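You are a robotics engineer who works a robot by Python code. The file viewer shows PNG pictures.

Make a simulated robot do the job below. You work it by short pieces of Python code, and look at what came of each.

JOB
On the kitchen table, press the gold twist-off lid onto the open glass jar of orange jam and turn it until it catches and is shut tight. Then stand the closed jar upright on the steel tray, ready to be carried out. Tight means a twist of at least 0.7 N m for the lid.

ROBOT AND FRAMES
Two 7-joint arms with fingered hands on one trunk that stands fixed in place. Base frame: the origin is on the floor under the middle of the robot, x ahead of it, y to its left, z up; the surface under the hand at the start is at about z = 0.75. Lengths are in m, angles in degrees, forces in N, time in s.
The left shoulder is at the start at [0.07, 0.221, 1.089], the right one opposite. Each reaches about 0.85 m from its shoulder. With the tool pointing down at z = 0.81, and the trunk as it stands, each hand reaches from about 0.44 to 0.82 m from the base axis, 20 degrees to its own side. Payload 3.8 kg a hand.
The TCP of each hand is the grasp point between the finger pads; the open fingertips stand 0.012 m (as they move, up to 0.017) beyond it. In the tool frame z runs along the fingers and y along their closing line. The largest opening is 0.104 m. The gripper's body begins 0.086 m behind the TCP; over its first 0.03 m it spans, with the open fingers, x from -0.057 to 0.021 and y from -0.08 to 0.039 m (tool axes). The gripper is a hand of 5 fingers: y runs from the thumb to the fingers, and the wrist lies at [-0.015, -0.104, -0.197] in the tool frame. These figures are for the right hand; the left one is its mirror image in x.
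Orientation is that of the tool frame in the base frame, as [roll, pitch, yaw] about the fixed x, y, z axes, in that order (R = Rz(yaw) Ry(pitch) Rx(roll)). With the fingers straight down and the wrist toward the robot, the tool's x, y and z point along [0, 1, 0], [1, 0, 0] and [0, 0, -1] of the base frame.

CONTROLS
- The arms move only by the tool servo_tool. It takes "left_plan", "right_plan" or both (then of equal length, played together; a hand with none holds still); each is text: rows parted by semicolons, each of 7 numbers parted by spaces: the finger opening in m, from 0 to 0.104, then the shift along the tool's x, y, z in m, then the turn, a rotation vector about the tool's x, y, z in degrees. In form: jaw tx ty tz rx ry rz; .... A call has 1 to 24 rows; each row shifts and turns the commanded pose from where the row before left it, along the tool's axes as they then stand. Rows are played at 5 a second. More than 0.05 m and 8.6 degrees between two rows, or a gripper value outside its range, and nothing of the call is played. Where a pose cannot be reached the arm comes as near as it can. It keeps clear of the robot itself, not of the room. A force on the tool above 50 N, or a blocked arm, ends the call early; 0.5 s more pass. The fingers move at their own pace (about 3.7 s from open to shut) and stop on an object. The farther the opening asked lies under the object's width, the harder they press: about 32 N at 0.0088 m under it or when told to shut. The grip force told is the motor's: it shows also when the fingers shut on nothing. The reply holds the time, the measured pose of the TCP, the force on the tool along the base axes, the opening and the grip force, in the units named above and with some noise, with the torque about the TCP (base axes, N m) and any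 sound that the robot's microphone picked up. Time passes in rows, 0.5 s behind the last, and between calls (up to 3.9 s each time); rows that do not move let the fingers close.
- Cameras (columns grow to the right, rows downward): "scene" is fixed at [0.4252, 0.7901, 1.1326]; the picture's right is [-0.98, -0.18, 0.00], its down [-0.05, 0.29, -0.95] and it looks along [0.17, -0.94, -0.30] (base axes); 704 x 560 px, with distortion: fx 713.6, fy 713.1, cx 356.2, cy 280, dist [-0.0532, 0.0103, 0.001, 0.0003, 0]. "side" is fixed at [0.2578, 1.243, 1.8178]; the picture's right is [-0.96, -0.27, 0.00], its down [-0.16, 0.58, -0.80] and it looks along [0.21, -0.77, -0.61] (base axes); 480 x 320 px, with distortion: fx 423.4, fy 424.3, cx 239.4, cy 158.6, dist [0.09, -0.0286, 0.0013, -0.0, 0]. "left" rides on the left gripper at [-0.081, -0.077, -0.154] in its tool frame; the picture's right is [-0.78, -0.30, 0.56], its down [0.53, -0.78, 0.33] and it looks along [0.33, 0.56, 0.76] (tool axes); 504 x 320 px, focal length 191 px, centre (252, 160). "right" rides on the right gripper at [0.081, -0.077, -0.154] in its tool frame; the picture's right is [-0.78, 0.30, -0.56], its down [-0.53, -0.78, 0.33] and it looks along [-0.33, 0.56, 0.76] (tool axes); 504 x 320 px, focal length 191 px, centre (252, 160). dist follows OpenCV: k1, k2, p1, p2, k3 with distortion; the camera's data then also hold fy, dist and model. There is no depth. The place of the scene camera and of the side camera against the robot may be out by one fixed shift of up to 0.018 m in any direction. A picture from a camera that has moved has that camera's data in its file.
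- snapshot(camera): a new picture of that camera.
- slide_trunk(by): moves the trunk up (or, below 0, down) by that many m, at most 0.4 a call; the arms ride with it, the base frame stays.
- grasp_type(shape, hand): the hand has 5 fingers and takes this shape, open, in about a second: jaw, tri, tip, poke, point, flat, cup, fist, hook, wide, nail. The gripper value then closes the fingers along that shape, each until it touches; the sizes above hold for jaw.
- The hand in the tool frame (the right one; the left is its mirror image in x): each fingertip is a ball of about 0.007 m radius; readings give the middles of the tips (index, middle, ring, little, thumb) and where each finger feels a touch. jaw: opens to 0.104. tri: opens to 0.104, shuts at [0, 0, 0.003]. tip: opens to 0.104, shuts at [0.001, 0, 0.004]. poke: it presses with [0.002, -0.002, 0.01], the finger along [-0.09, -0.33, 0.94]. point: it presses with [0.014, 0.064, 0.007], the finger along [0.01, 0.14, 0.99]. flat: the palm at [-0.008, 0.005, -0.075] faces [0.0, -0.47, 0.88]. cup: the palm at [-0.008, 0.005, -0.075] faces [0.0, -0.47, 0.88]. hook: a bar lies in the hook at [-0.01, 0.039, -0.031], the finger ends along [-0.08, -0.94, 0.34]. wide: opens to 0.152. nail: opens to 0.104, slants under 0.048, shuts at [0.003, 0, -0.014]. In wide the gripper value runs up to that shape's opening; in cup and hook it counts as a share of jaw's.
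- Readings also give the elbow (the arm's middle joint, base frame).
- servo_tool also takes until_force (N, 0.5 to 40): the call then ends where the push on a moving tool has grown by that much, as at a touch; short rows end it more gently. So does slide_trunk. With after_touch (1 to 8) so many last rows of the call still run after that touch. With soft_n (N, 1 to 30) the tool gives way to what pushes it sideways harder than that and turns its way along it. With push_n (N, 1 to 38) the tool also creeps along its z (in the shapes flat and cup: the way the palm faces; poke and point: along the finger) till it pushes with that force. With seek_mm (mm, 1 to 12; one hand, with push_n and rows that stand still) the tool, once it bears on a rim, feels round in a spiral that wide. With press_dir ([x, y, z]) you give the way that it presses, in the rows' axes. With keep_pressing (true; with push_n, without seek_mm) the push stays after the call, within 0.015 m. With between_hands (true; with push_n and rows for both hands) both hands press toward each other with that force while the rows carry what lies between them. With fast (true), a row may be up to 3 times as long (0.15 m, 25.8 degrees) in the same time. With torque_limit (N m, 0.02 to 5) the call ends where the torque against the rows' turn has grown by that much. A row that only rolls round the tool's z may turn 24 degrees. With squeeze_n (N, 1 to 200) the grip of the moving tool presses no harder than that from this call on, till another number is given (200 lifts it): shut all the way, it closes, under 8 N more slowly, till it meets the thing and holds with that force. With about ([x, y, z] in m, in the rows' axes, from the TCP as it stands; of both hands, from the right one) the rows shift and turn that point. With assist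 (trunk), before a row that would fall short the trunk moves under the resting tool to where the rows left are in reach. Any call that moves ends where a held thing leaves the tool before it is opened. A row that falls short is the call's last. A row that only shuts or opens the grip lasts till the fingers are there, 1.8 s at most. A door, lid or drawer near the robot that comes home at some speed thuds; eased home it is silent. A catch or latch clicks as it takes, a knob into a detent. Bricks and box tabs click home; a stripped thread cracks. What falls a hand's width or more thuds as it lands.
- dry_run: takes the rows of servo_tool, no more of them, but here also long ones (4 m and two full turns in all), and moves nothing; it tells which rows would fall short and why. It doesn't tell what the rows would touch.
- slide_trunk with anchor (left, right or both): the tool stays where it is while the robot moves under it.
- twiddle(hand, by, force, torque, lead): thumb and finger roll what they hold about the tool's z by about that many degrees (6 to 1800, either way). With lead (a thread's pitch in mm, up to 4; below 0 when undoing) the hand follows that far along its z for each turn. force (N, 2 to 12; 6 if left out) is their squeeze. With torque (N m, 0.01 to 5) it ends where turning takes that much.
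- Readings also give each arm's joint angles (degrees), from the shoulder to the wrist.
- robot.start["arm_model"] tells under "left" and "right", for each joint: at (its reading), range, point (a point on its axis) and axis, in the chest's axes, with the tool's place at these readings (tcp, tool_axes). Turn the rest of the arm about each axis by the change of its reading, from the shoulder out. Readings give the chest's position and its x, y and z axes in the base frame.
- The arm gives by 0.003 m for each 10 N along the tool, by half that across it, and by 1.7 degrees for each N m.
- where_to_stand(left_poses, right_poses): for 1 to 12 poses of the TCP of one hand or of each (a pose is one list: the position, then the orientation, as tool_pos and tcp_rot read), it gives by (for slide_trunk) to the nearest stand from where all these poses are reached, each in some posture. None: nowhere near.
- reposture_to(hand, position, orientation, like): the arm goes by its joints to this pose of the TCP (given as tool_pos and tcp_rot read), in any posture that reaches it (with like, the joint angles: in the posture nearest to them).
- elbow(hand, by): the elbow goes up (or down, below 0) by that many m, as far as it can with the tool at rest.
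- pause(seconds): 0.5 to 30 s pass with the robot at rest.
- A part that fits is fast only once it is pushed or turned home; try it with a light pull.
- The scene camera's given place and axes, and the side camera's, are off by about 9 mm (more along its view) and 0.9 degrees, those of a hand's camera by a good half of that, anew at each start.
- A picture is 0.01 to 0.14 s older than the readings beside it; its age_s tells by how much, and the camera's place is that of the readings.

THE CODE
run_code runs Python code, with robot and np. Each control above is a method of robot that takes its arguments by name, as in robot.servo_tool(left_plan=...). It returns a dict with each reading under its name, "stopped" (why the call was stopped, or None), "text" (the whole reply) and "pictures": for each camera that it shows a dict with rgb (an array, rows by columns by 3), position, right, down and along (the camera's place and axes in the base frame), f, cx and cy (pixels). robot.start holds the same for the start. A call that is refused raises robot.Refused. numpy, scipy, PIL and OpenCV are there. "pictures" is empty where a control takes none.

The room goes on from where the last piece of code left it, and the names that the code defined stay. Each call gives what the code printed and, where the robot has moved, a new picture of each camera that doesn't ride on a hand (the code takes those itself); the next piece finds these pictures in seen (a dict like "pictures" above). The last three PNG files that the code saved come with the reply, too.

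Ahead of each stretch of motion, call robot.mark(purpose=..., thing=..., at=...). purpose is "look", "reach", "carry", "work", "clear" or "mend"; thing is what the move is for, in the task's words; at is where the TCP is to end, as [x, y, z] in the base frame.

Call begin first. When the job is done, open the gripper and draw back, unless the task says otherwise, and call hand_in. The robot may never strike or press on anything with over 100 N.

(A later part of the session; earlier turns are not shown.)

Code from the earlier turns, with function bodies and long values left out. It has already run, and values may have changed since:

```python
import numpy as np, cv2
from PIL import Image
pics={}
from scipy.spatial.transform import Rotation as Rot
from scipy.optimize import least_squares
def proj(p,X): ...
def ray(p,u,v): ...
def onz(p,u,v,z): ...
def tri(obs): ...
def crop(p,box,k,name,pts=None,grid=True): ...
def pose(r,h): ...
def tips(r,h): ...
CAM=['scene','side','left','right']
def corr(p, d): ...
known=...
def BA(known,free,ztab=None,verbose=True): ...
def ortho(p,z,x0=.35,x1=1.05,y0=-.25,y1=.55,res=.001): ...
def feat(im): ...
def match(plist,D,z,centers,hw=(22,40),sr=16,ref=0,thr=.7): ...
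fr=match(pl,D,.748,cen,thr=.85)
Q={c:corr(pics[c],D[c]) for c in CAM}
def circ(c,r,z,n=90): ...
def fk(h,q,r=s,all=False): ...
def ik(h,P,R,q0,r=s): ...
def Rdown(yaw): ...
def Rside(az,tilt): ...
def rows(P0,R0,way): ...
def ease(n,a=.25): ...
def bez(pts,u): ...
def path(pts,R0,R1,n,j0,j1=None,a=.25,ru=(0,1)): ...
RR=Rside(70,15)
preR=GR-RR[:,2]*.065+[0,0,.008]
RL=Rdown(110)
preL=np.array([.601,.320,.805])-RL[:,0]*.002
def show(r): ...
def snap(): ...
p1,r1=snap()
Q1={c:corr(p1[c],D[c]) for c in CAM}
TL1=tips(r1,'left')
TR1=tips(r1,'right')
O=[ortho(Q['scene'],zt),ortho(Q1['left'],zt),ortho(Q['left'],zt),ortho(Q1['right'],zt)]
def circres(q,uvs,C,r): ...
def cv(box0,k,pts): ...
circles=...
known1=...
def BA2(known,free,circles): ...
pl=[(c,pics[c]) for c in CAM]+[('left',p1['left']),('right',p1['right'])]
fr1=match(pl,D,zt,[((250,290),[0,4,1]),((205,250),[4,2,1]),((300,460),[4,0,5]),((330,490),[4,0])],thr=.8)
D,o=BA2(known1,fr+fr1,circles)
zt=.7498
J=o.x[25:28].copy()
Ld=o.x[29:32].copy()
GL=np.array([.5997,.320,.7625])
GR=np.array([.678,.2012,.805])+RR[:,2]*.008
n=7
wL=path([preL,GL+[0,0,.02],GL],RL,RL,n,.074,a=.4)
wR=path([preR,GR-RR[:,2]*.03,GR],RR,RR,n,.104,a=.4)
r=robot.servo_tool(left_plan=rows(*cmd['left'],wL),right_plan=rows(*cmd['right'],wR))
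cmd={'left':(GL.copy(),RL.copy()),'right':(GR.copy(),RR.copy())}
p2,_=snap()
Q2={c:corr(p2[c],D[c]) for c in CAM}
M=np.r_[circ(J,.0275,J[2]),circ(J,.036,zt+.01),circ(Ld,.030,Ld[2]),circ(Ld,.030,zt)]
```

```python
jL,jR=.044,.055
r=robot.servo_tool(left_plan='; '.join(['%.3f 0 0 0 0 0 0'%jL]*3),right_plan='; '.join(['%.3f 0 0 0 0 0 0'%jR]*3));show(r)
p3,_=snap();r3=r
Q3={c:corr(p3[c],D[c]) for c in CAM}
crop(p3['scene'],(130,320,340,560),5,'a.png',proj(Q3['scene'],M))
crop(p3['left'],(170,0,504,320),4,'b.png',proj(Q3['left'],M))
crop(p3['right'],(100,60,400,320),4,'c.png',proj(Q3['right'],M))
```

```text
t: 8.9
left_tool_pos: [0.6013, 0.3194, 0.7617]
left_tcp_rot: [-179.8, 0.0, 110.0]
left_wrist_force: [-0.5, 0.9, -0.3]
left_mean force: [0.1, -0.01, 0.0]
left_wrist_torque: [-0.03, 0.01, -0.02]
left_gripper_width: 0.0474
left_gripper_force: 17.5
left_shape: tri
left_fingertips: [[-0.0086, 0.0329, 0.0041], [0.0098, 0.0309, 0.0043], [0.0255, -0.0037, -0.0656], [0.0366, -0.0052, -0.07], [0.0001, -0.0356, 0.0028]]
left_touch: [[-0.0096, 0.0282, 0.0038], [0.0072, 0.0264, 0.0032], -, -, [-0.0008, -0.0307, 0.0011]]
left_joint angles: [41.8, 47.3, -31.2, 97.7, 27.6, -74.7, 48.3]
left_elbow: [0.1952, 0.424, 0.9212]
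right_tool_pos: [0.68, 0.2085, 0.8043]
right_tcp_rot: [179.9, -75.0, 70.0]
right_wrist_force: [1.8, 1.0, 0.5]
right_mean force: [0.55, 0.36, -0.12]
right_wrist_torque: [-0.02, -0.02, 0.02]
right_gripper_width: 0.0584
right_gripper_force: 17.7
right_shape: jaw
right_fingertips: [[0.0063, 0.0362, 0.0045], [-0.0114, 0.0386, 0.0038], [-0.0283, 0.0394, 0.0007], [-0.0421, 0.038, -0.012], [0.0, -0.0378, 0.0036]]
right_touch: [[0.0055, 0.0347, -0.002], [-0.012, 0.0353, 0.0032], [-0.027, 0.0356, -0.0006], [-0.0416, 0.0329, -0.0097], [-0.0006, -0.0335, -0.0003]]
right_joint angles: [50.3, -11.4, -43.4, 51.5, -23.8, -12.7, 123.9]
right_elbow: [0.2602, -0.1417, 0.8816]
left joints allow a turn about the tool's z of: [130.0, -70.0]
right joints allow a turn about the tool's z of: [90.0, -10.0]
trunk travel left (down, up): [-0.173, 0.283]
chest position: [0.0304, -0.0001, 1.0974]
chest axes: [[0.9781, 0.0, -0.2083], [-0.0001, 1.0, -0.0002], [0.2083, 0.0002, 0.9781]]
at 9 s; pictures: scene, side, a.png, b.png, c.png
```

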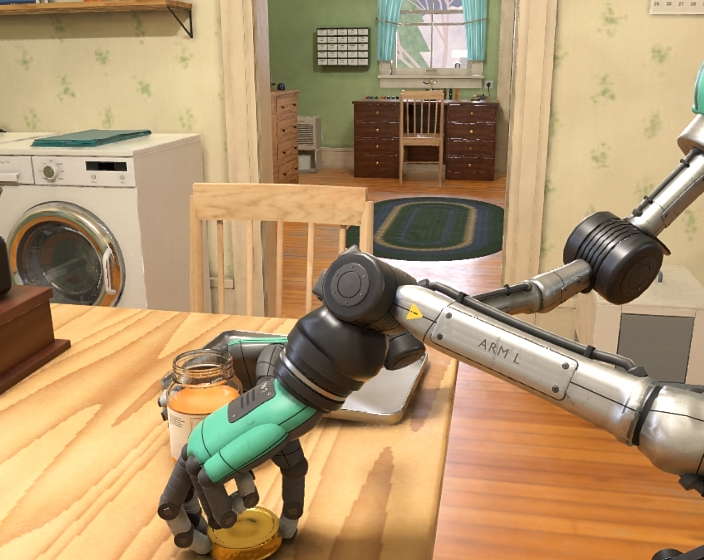

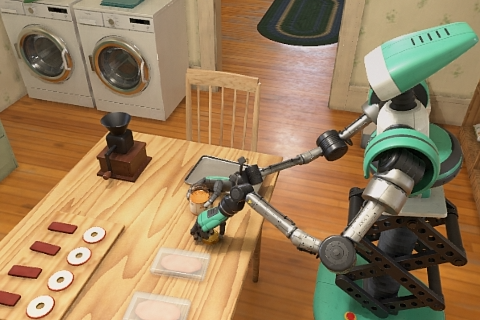

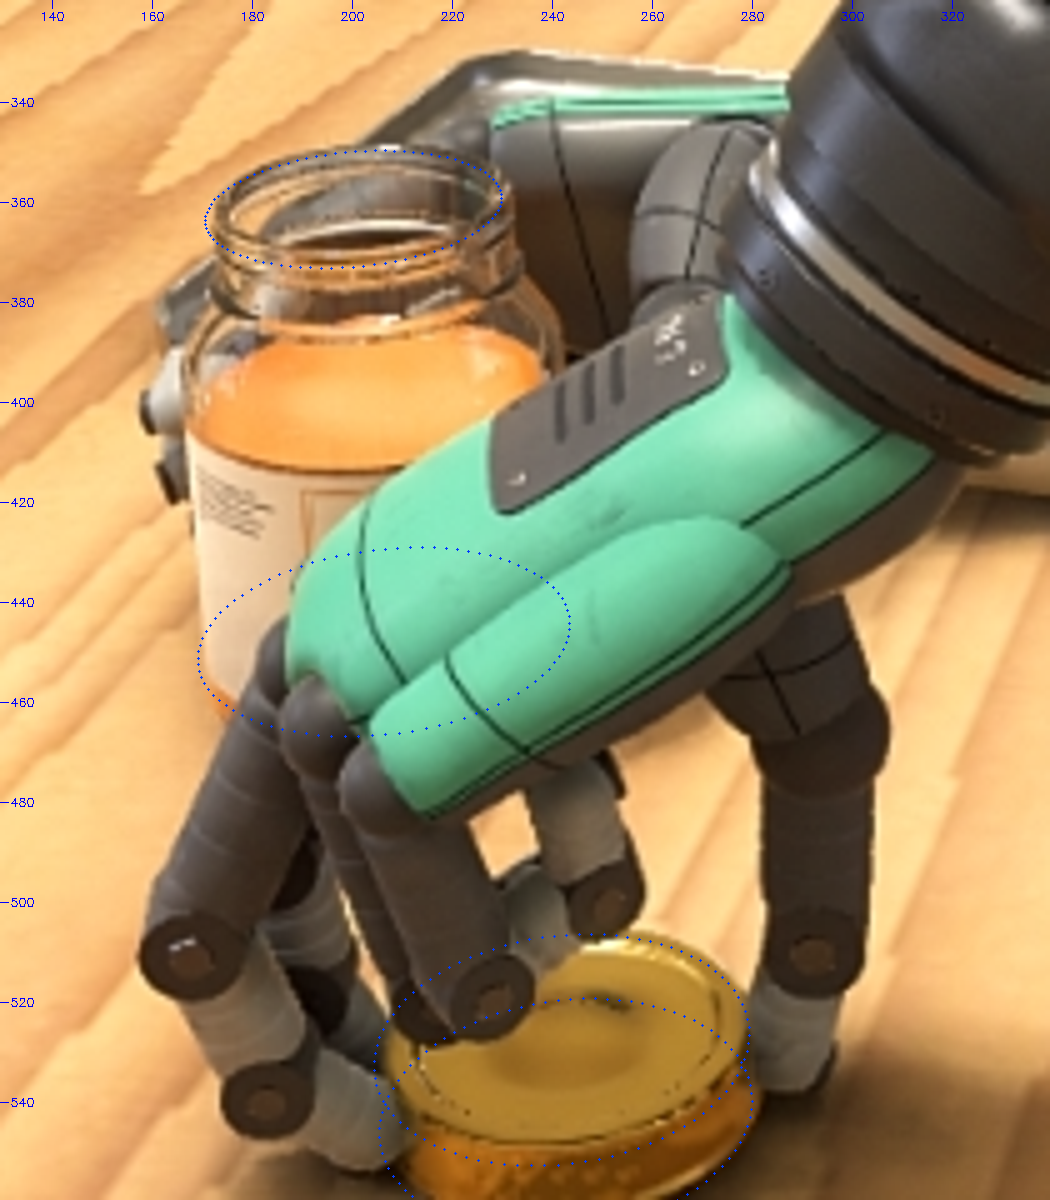

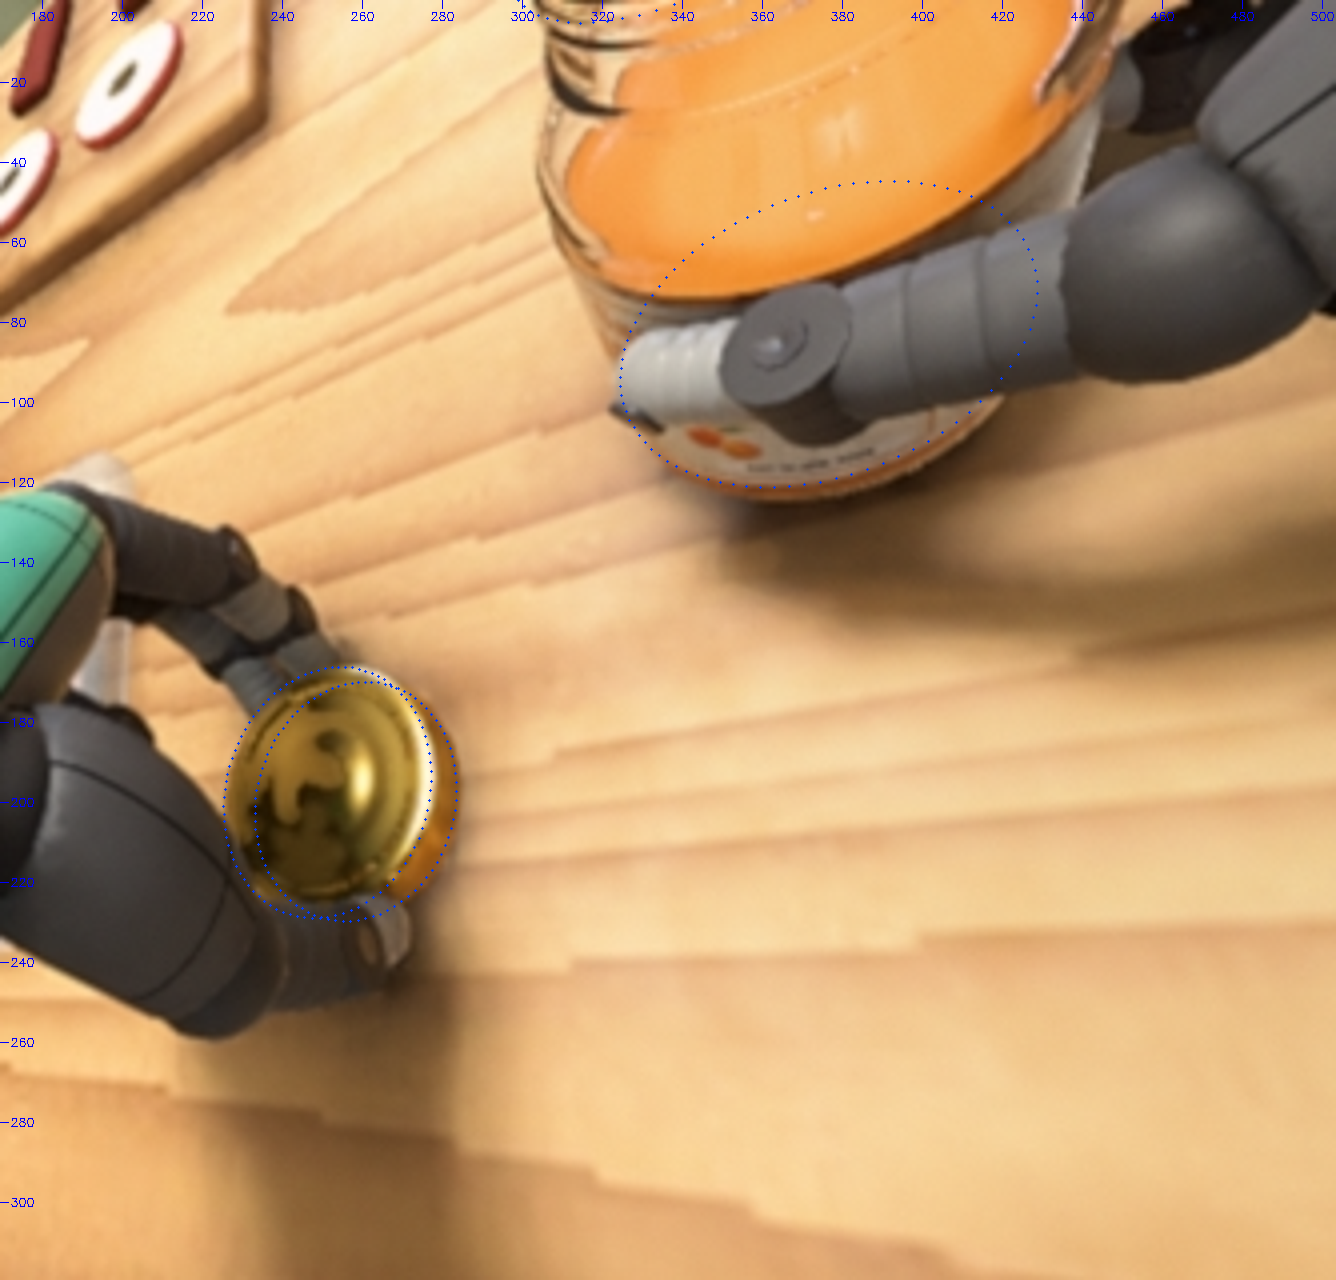

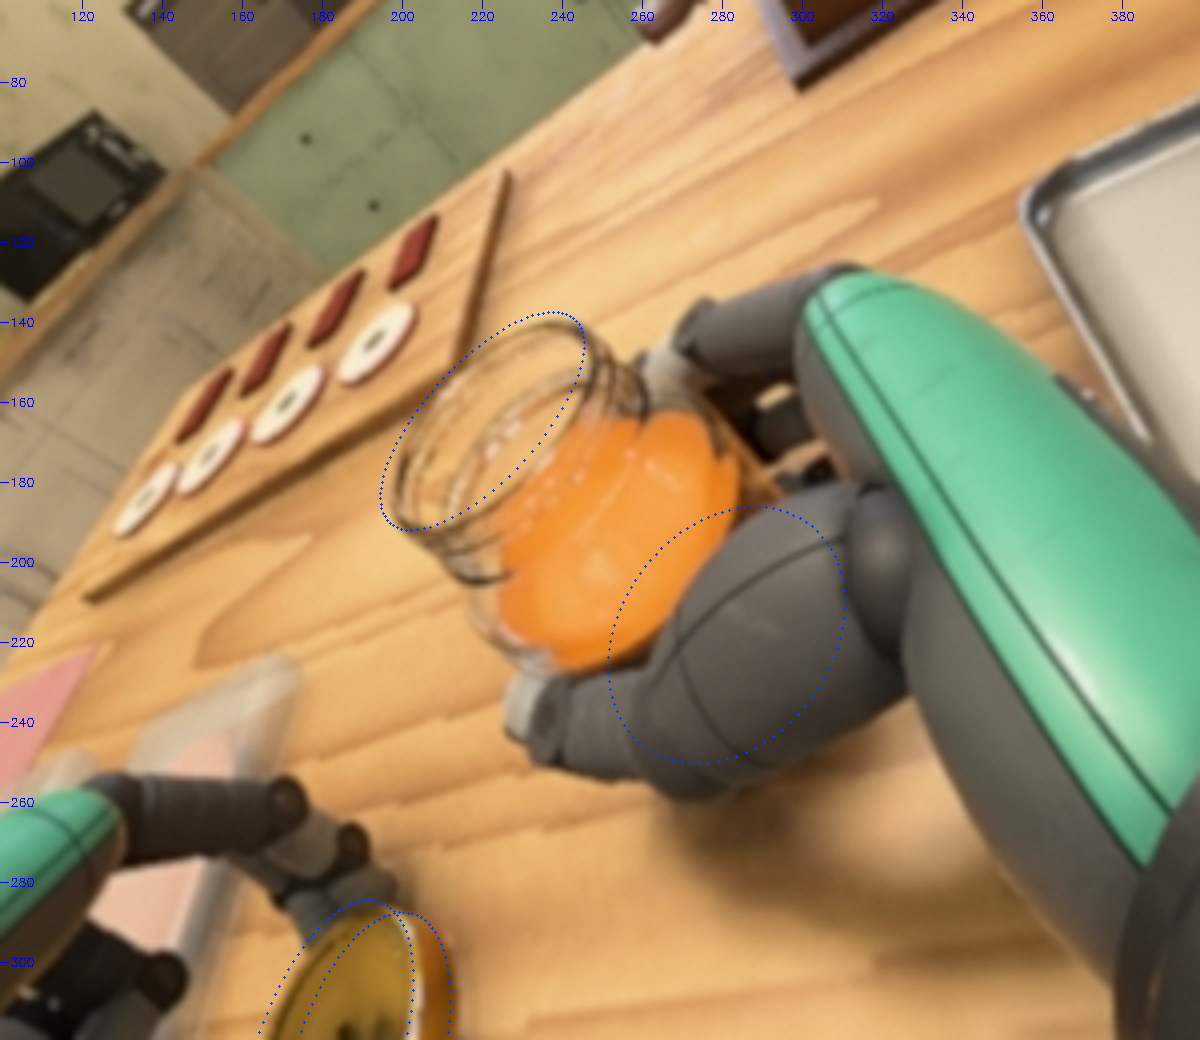

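```python
H=np.array([.6765,.2005,.882]);RH=Rdown(160)
robot.mark(purpose='carry',thing='gold twist-off lid',at=[.6765,.2005,.855])
n=15
wL=path([GL,GL+[0,0,.09],GL+[0.01,-0.015,.15],H+[-.01,.015,.035],H],RL,RH,n,jL,ru=(.1,1))
for j,P,R in wL: print(np.round(P,3),round(np.hypot(*(P-H)[:2]),3))
jR=.04
lp=rows(*cmd['left'],wL);rp='; '.join(['%.3f 0 0 0 0 0 0'%jR]*n)
d=robot.dry_run(left_plan=lp,right_plan=rp);print(d['text'])
if d['text'].startswith('every row'):
    r=robot.servo_tool(left_plan=lp,right_plan=rp);show(r)
    cmd['left']=(H.copy(),RH.copy())
    p4,_=snap();r4=r
    Q4={c:corr(p4[c],D[c]) for c in CAM}
    crop(p4['scene'],(145,290,265,410),9,'a.png')
    crop(p4['left'],(205,145,325,265),9,'b.png')
    crop(p4['right'],(155,105,275,225),9,'c.png')
```

```text
[0.6   0.32  0.767] 0.142
[0.6   0.32  0.779] 0.142
[0.601 0.319 0.799] 0.14
[0.603 0.315 0.824] 0.137
[0.607 0.309 0.847] 0.129
[0.613 0.3   0.866] 0.118
[0.621 0.288 0.881] 0.104
[0.63  0.273 0.892] 0.086
[0.64  0.257 0.899] 0.067
[0.651 0.24  0.901] 0.047
[0.661 0.224 0.9  ] 0.028
[0.67  0.211 0.894] 0.013
[0.674 0.204 0.888] 0.004
[0.676 0.201 0.884] 0.001
[0.676 0.2   0.882] 0.0
every row is in reach
left fingertips at the last pose, as now bent (base frame): [[0.695, 0.228, 0.878], [0.678, 0.233, 0.878], [0.651, 0.206, 0.948], [0.639, 0.209, 0.952], [0.664, 0.167, 0.879]]
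right fingertips at the last pose, as now bent (base frame): [[0.717, 0.201, 0.808], [0.717, 0.196, 0.791], [0.715, 0.188, 0.776], [0.708, 0.175, 0.765], [0.645, 0.225, 0.802]]
t: 12.4
left_tool_pos: [0.6773, 0.2013, 0.8823]
left_tcp_rot: [180.0, 0.0, 159.9]
left_wrist_force: [0.3, -0.9, -0.6]
left_wrist_torque: [0.0, -0.03, 0.0]
left_gripper_width: 0.0487
left_gripper_force: 18.3
left_shape: tri
left_fingertips: [[-0.0086, 0.0329, 0.0041], [0.0098, 0.0309, 0.0043], [0.0255, -0.0037, -0.0656], [0.0366, -0.0052, -0.07], [0.0001, -0.0356, 0.0028]]
left_touch: [[-0.0085, 0.0281, 0.0045], [0.0065, 0.0274, 0.004], -, -, [-0.0002, -0.0323, 0.0026]]
left_joint angles: [77.6, 9.7, -41.8, 59.4, 4.8, -111.8, 85.9]
left_elbow: [0.3423, 0.2496, 0.9906]
right_tool_pos: [0.6799, 0.2086, 0.8028]
right_tcp_rot: [179.9, -75.0, 70.0]
right_wrist_force: [1.0, -0.5, 0.4]
right_wrist_torque: [-0.08, -0.01, -0.02]
right_gripper_width: 0.0535
right_gripper_force: 32.2
right_shape: jaw
right_fingertips: [[0.006, 0.036, 0.0037], [-0.0114, 0.0386, 0.0038], [-0.028, 0.039, -0.0002], [-0.0421, 0.038, -0.012], [0.0, -0.0378, 0.0036]]
right_touch: [[0.0058, 0.0354, -0.0015], [-0.0111, 0.0351, 0.002], [-0.0281, 0.0351, 0.0], [-0.0406, 0.0338, -0.0102], [-0.0001, -0.0344, -0.0008]]
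right_joint angles: [50.2, -11.3, -43.5, 51.8, -23.6, -12.8, 123.8]
right_elbow: [0.2613, -0.1437, 0.88]
left joints allow a turn about the tool's z of: [150.0, -20.0]
right joints allow a turn about the tool's z of: [90.0, -10.0]
trunk travel left (down, up): [-0.173, 0.283]
chest position: [0.0304, -0.0002, 1.0973]
chest axes: [[0.978, 0.0, -0.2085], [0.0, 1.0, -0.0002], [0.2085, 0.0001, 0.978]]
at 12 s; pictures: scene, side, a.png, b.png, c.png
```

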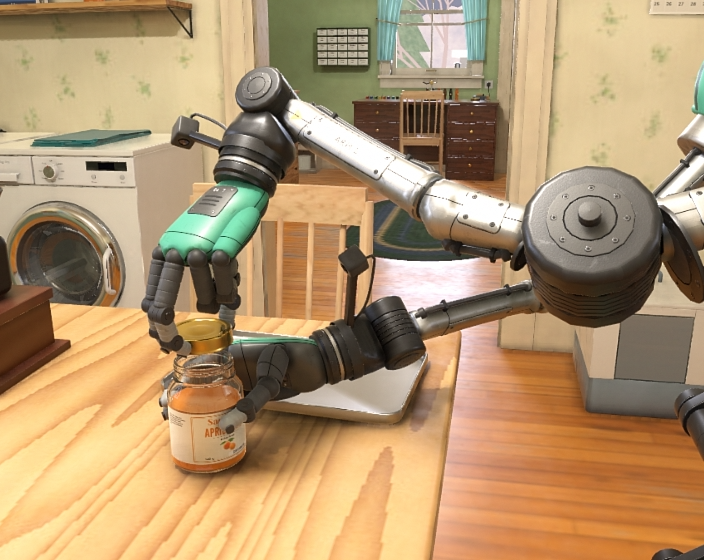

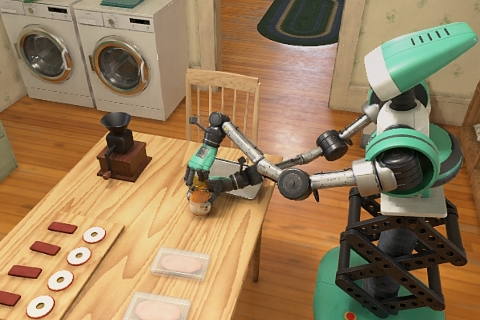

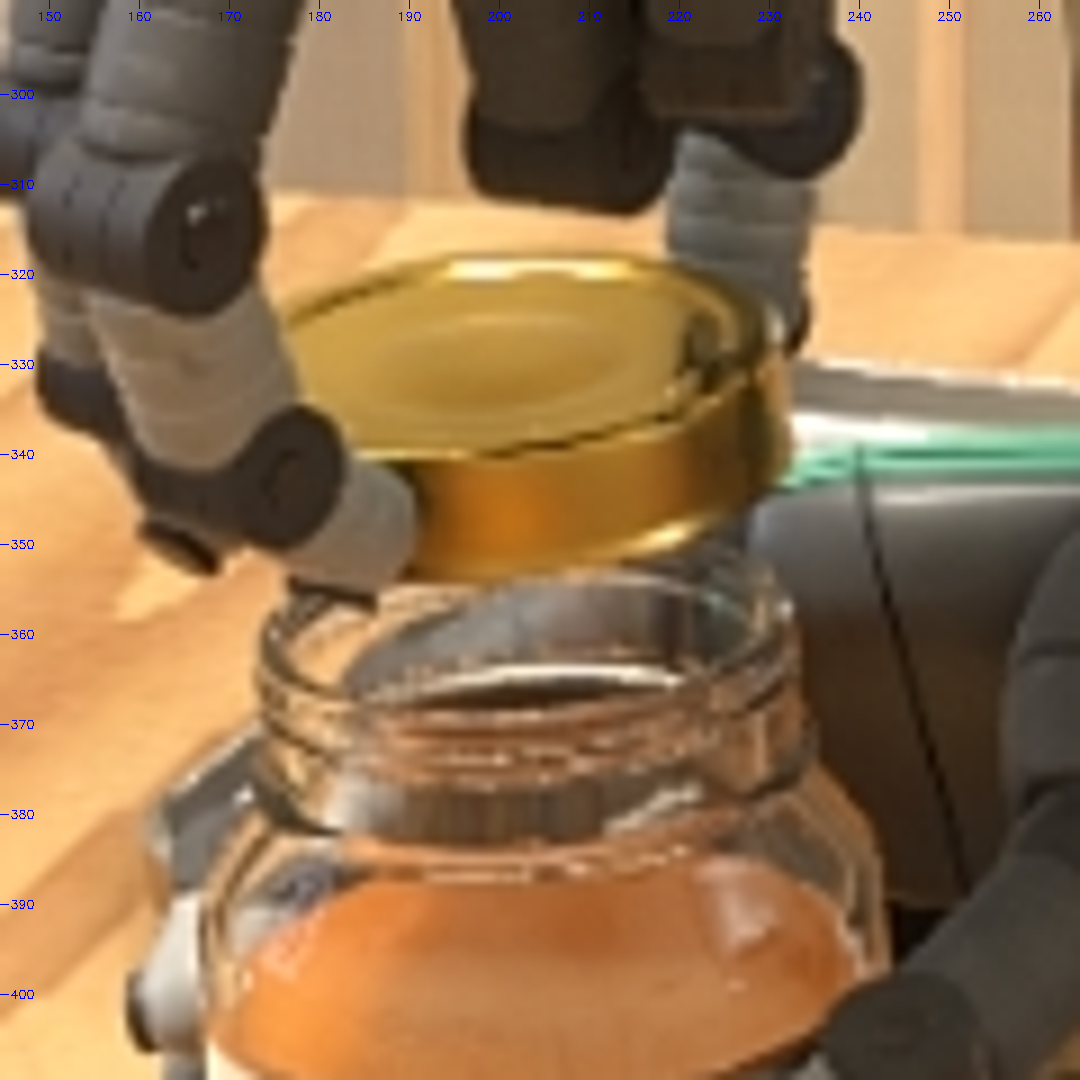

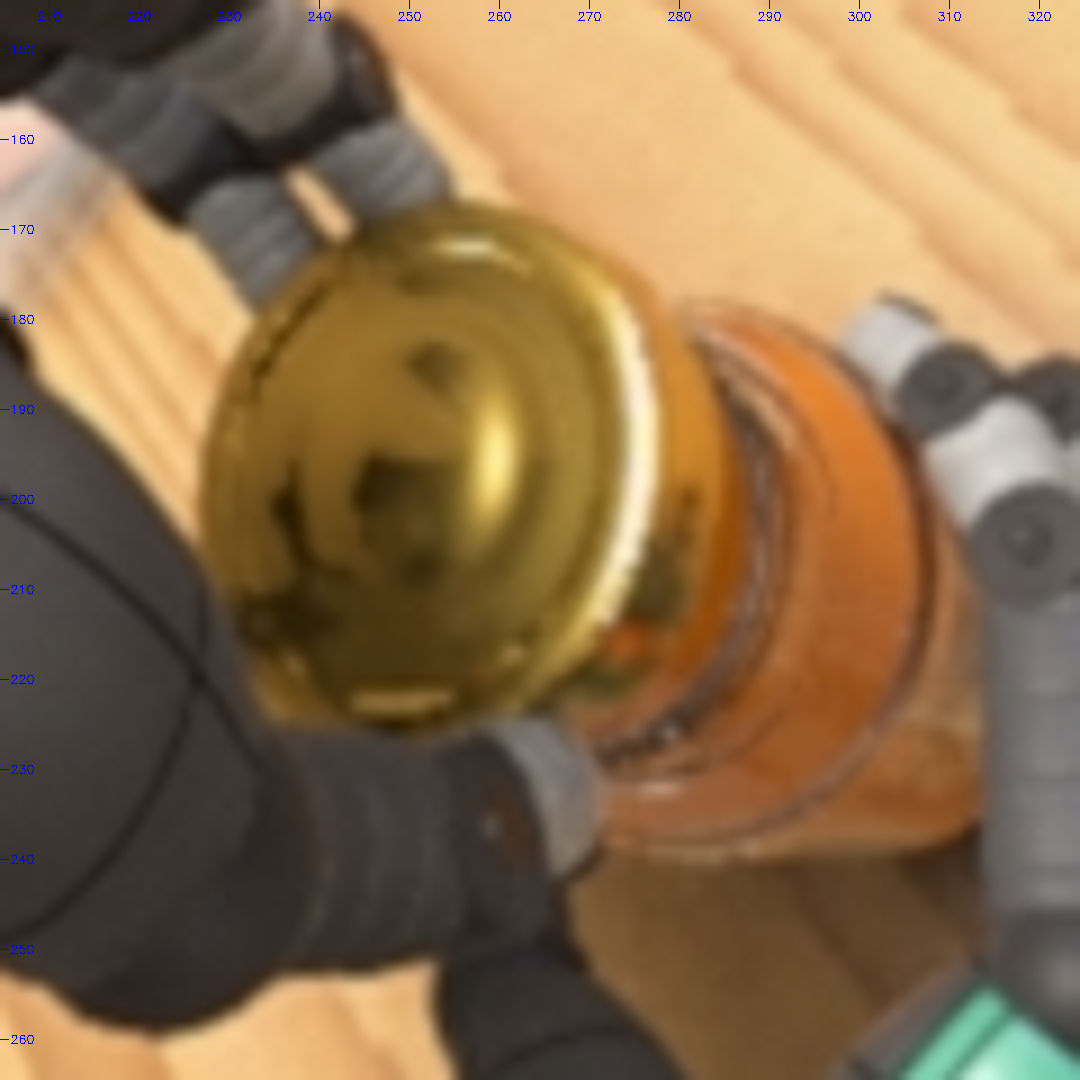

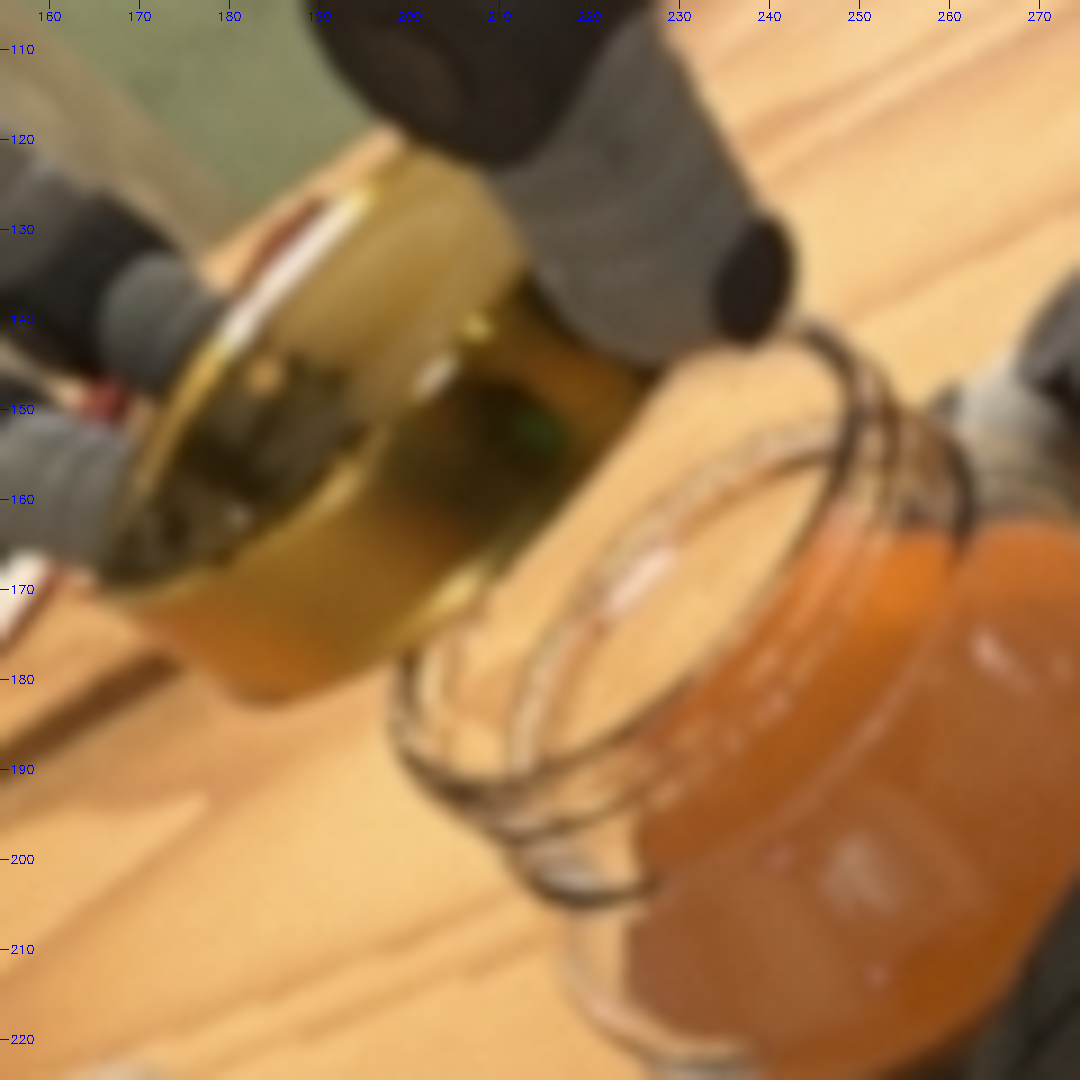

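```python
def circ3(C,tl,r,dz=0,n=180):
    R=Rot.from_rotvec([tl[0],tl[1],0]).as_matrix();return C+circ([0,0],r,dz,n)@R.T
def cres(q,uvs,P3):
    P=proj(q,P3);n=len(P);out=[]
    for uv in uvs:
        i=np.argmin(((P-uv)**2).sum(1));t=P[(i+1)%n]-P[i-1];t/=np.linalg.norm(t);d=uv-P[i];out.append(t[0]*d[1]-t[1]*d[0])
    return np.array(out)
S_=lambda p:cv((145,290),9,p);L_=lambda p:cv((205,145),9,p);R_=lambda p:cv((155,105),9,p)
ob={'lt':[('scene',S_([(285,322),(380,274),(520,252),(660,260),(750,290),(782,325),(715,402),(590,446),(450,462)])),
 ('left',L_([(200,490),(225,370),(300,272),(450,201),(540,220),(620,295),(660,430),(635,580),(570,675),(400,738)])),
 ('right',R_([(95,570),(130,445),(200,355),(300,238),(400,150),(470,165),(520,250),(450,375),(340,500),(230,570),(140,598)]))],
'lb':[('scene',S_([(440,585),(560,574),(680,546),(760,500),(793,440)])),
 ('left',L_([(670,310),(720,400),(733,500),(705,620),(640,690)])),
 ('right',R_([(260,706),(340,685),(430,630),(520,552),(600,462),(655,385)]))],
'rim':[('scene',S_([(256,650),(280,690),(370,728),(500,732),(640,708),(750,662),(793,615)])),
 ('right',R_([(392,700),(410,765),(480,795),(560,772),(680,697),(790,572),(845,470),(862,400),(815,322)])),
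 ('left',L_([(775,500),(768,600),(715,705),(620,765),(745,390)]))]}
old=[('scene',circles['rim'][0][2])]
def fitres(x):
    Lc,lt,Jc,jt=x[:3],x[3:5],x[5:8],x[8:10];rl,hl=x[10],x[11]
    q={'scene':Q4['scene'],'left':corr(Q4['left'],x[12:18]),'right':corr(Q4['right'],x[18:24])}
    G={'lt':circ3(Lc,lt,rl),'lb':circ3(Lc,lt,rl,-hl),'rim':circ3(Jc,jt,.0273)}
    r=[]
    for k in ob:
        for c,uv in ob[k]: r+=list(cres(q[c],uv,G[k])/.6)
    r+=list(x[12:15]/.001)+list(x[15:18]/.005)+list(x[18:21]/.001)+list(x[21:24]/.005)+[(rl-.0298)/.0004,(hl-.013)/.001,(Jc[2]-.8525)/.001]
    return np.array(r)
of=least_squares(fitres,np.r_[H,0,0,J,0,0,.0298,.013,np.zeros(12)],x_scale=.003,loss='soft_l1');x=of.x
print('lid top',x[:3],np.degrees(x[3:5]),'rim',x[5:8],np.degrees(x[8:10]),x[10:12]);print(np.round(of.fun,1))
q={'scene':Q4['scene'],'left':corr(Q4['left'],x[12:18]),'right':corr(Q4['right'],x[18:24])}
G=np.r_[circ3(x[:3],x[3:5],x[10],0,90),circ3(x[:3],x[3:5],x[10],-x[11],90),circ3(x[5:8],x[8:10],.0273,0,90),circ3(x[5:8],x[8:10],.036,-.039,90),circ3(x[5:8],x[8:10],.036,-.09,90)]
crop(p4['scene'],(145,300,265,480),6,'a.png',proj(q['scene'],G))
crop(p4['left'],(205,145,325,265),8,'b.png',proj(q['left'],G))
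crop(p4['right'],(155,105,295,245),7,'c.png',proj(q['right'],G))
```

```text
lid top [0.67741902 0.19839191 0.88338914] [-0.36040823  0.00601173] rim [0.67689046 0.19713453 0.85190219] [1.10666431 1.00548142] [0.02946592 0.01314904]
[ -3.1  -0.2   0.5   0.4   0.2  -0.   -1.   -0.2   0.1  -0.1   1.   -0.2
  -0.2  -0.4  -0.6  -0.5  -0.2  -1.   -4.6  -1.2   1.5   0.4   0.8   0.1
 -10.1  -2.7   1.7   3.8   1.7  -0.9   0.2  -0.2   0.   -0.6   0.8   0.1
   1.3   2.2   2.8  -0.1   0.6   0.1   0.1  -0.   -0.3  -0.5   1.    0.1
   0.8   0.3  -0.2  -0.1   1.    0.7  -1.   -0.5  -0.3   0.6   0.1  -0.1
  -0.1  -0.3  -1.1  -0.4   0.7   0.6   0.1  -0.1   0.1  -0.1   0.1  -0.1
  -0.1  -0.9  -2.   -1.6   0.1  -0.1   0.2  -0.8   0.1  -0.6]
at 12 s; pictures: a.png, b.png, c.png
```

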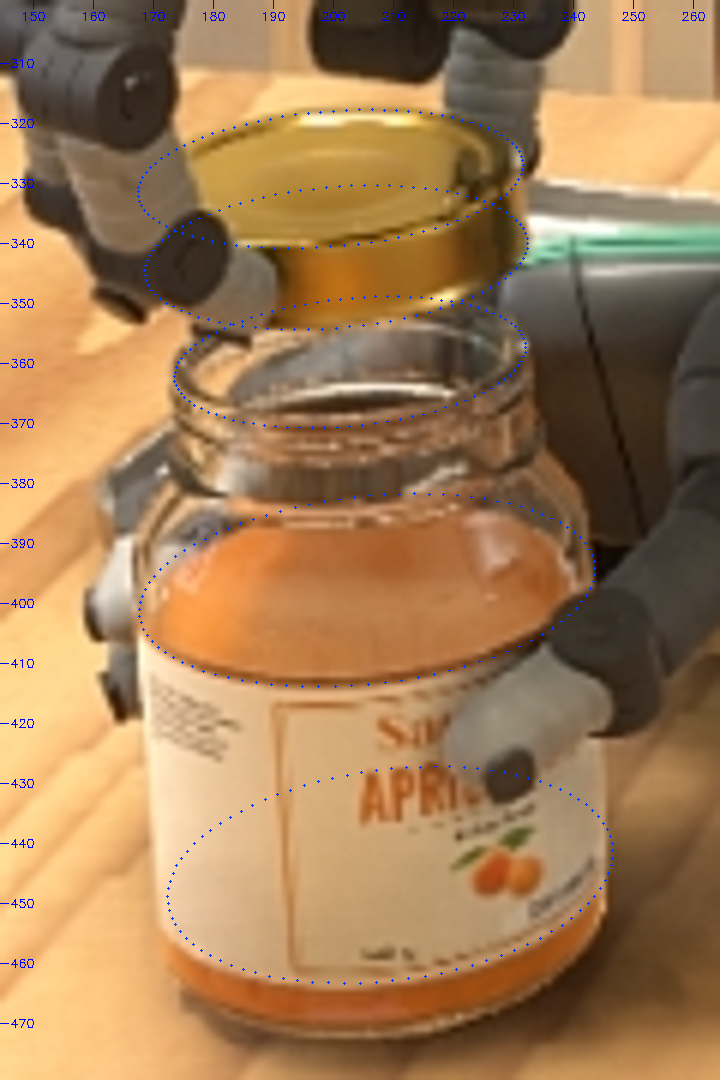

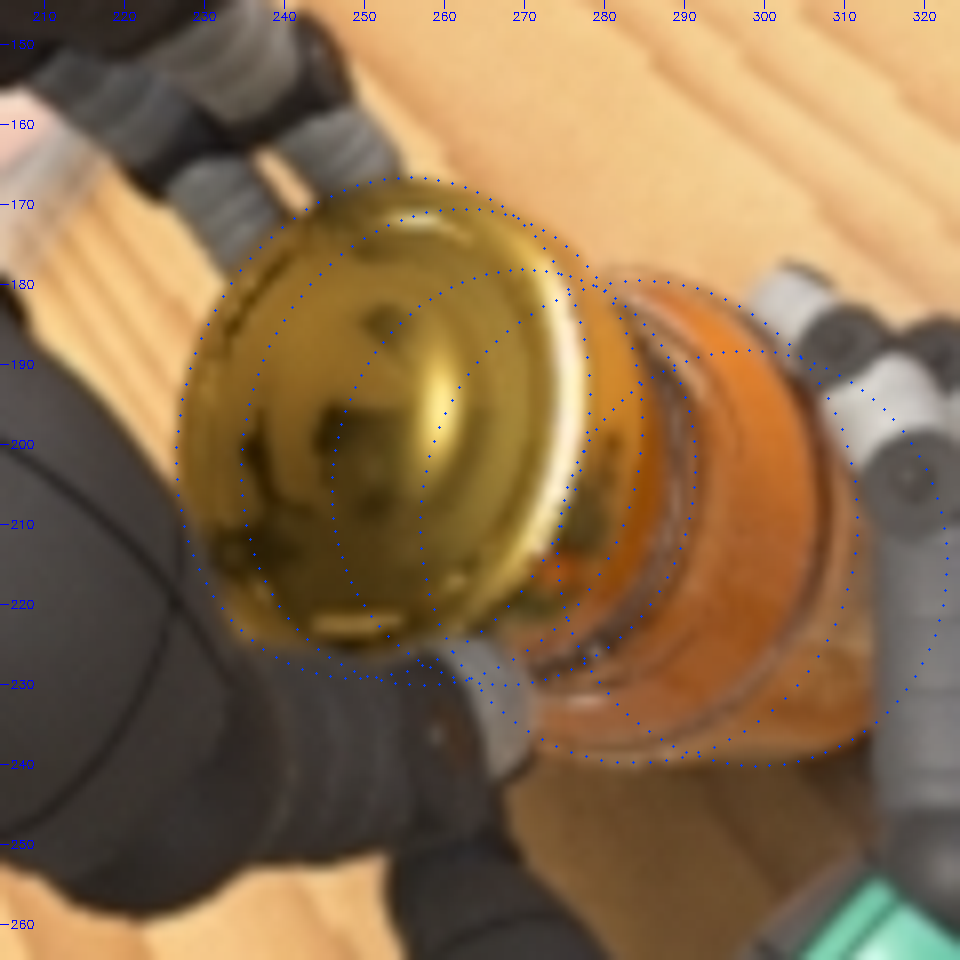

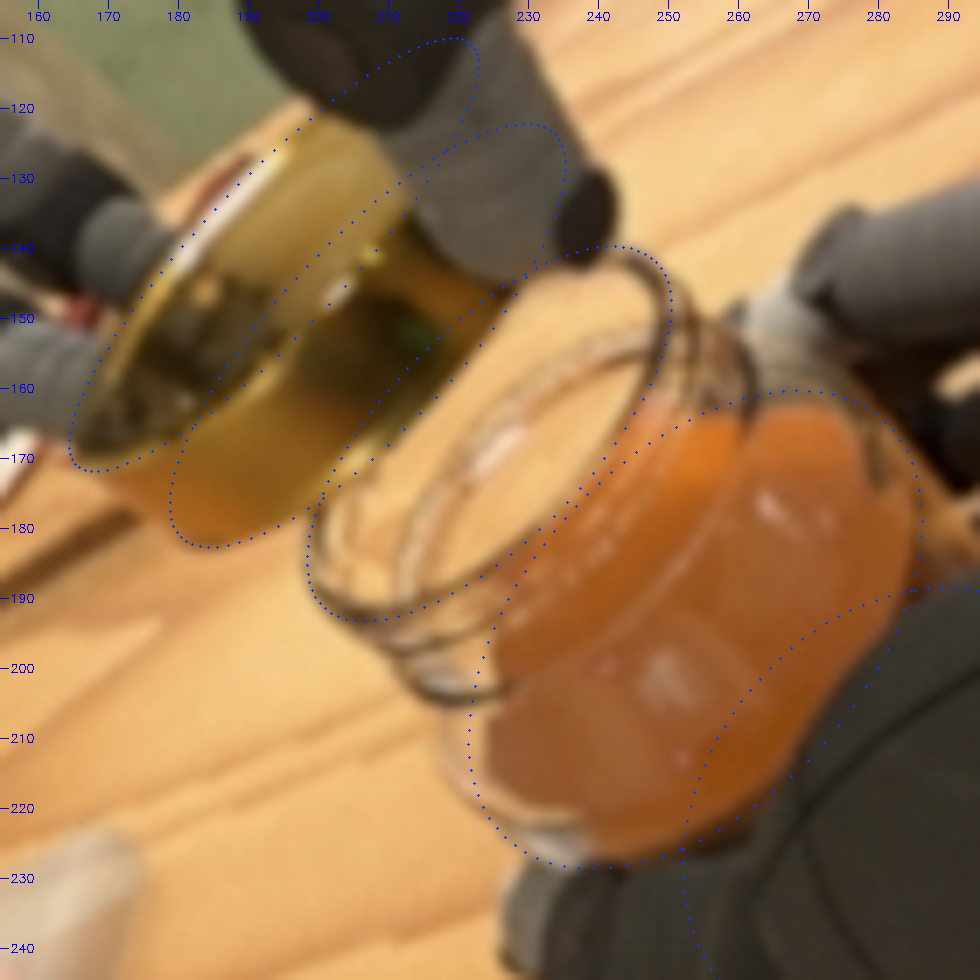

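```python
T=H+[-.0006,-.001,0];T[2]=.848
way=[(jL,np.r_[T[:2],z],RH) for z in (.877,.872,.868,.865,.862,.8595,.857,.855,.853,.851,.8495,.848)]
r=robot.servo_tool(left_plan=rows(H,RH,way),until_force=4);show(r)
def look3(tag=''):
    p,_=snap()
    crop(p['scene'],(135,300,275,480),6,'a.png')
    crop(p['left'],(205,135,345,265),7,'b.png')
    crop(p['right'],(155,105,295,245),7,'c.png')
    return p
p5=look3();r5=r
```

```text
t: 14.9
left_tool_pos: [0.6747, 0.2017, 0.8568]
left_tcp_rot: [179.8, 0.0, 159.9]
left_wrist_force: [-0.4, 0.4, -0.4]
left_wrist_torque: [0.12, -0.04, 0.02]
left_gripper_width: 0.0489
left_gripper_force: 18.9
left_shape: tri
left_fingertips: [[-0.0086, 0.0329, 0.0041], [0.0098, 0.0309, 0.0043], [0.0255, -0.0037, -0.0656], [0.0366, -0.0052, -0.07], [0.0001, -0.0356, 0.0028]]
left_touch: [[-0.0092, 0.0268, 0.004], [0.0063, 0.0272, 0.003], -, -, [-0.0012, -0.0315, 0.0017]]
left_joint angles: [75.0, 9.7, -42.0, 59.3, 3.9, -109.8, 87.2]
left_elbow: [0.338, 0.2511, 0.9797]
right_tool_pos: [0.6809, 0.2095, 0.8017]
right_tcp_rot: [179.8, -74.6, 70.0]
right_wrist_force: [-0.1, -1.1, 0.8]
right_wrist_torque: [-0.12, 0.04, -0.02]
right_gripper_width: 0.0528
right_gripper_force: 31.9
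right_shape: jaw
right_fingertips: [[0.006, 0.036, 0.0037], [-0.0114, 0.0386, 0.0038], [-0.027, 0.0387, -0.0002], [-0.0421, 0.038, -0.012], [0.0, -0.0378, 0.0036]]
right_touch: [[0.0061, 0.035, -0.0017], [-0.011, 0.0349, 0.0022], [-0.0279, 0.0351, -0.0001], [-0.0408, 0.0338, -0.0097], [-0.0001, -0.0345, -0.0008]]
right_joint angles: [50.6, -11.0, -44.2, 51.9, -22.8, -13.6, 123.6]
right_elbow: [0.2615, -0.1431, 0.8818]
left joints allow a turn about the tool's z of: [150.0, -20.0]
trunk travel left (down, up): [-0.174, 0.283]
chest position: [0.0301, -0.0003, 1.0973]
chest axes: [[0.9781, -0.0001, -0.2082], [0.0001, 1.0, -0.0001], [0.2082, 0.0001, 0.9781]]
stopped in row 10 (left hand): the force on the tool changed by as much as was asked; the commanded pose now lies on the row's line, as far along as the tool got
at 15 s; pictures: scene, side, a.png, b.png, c.png
```

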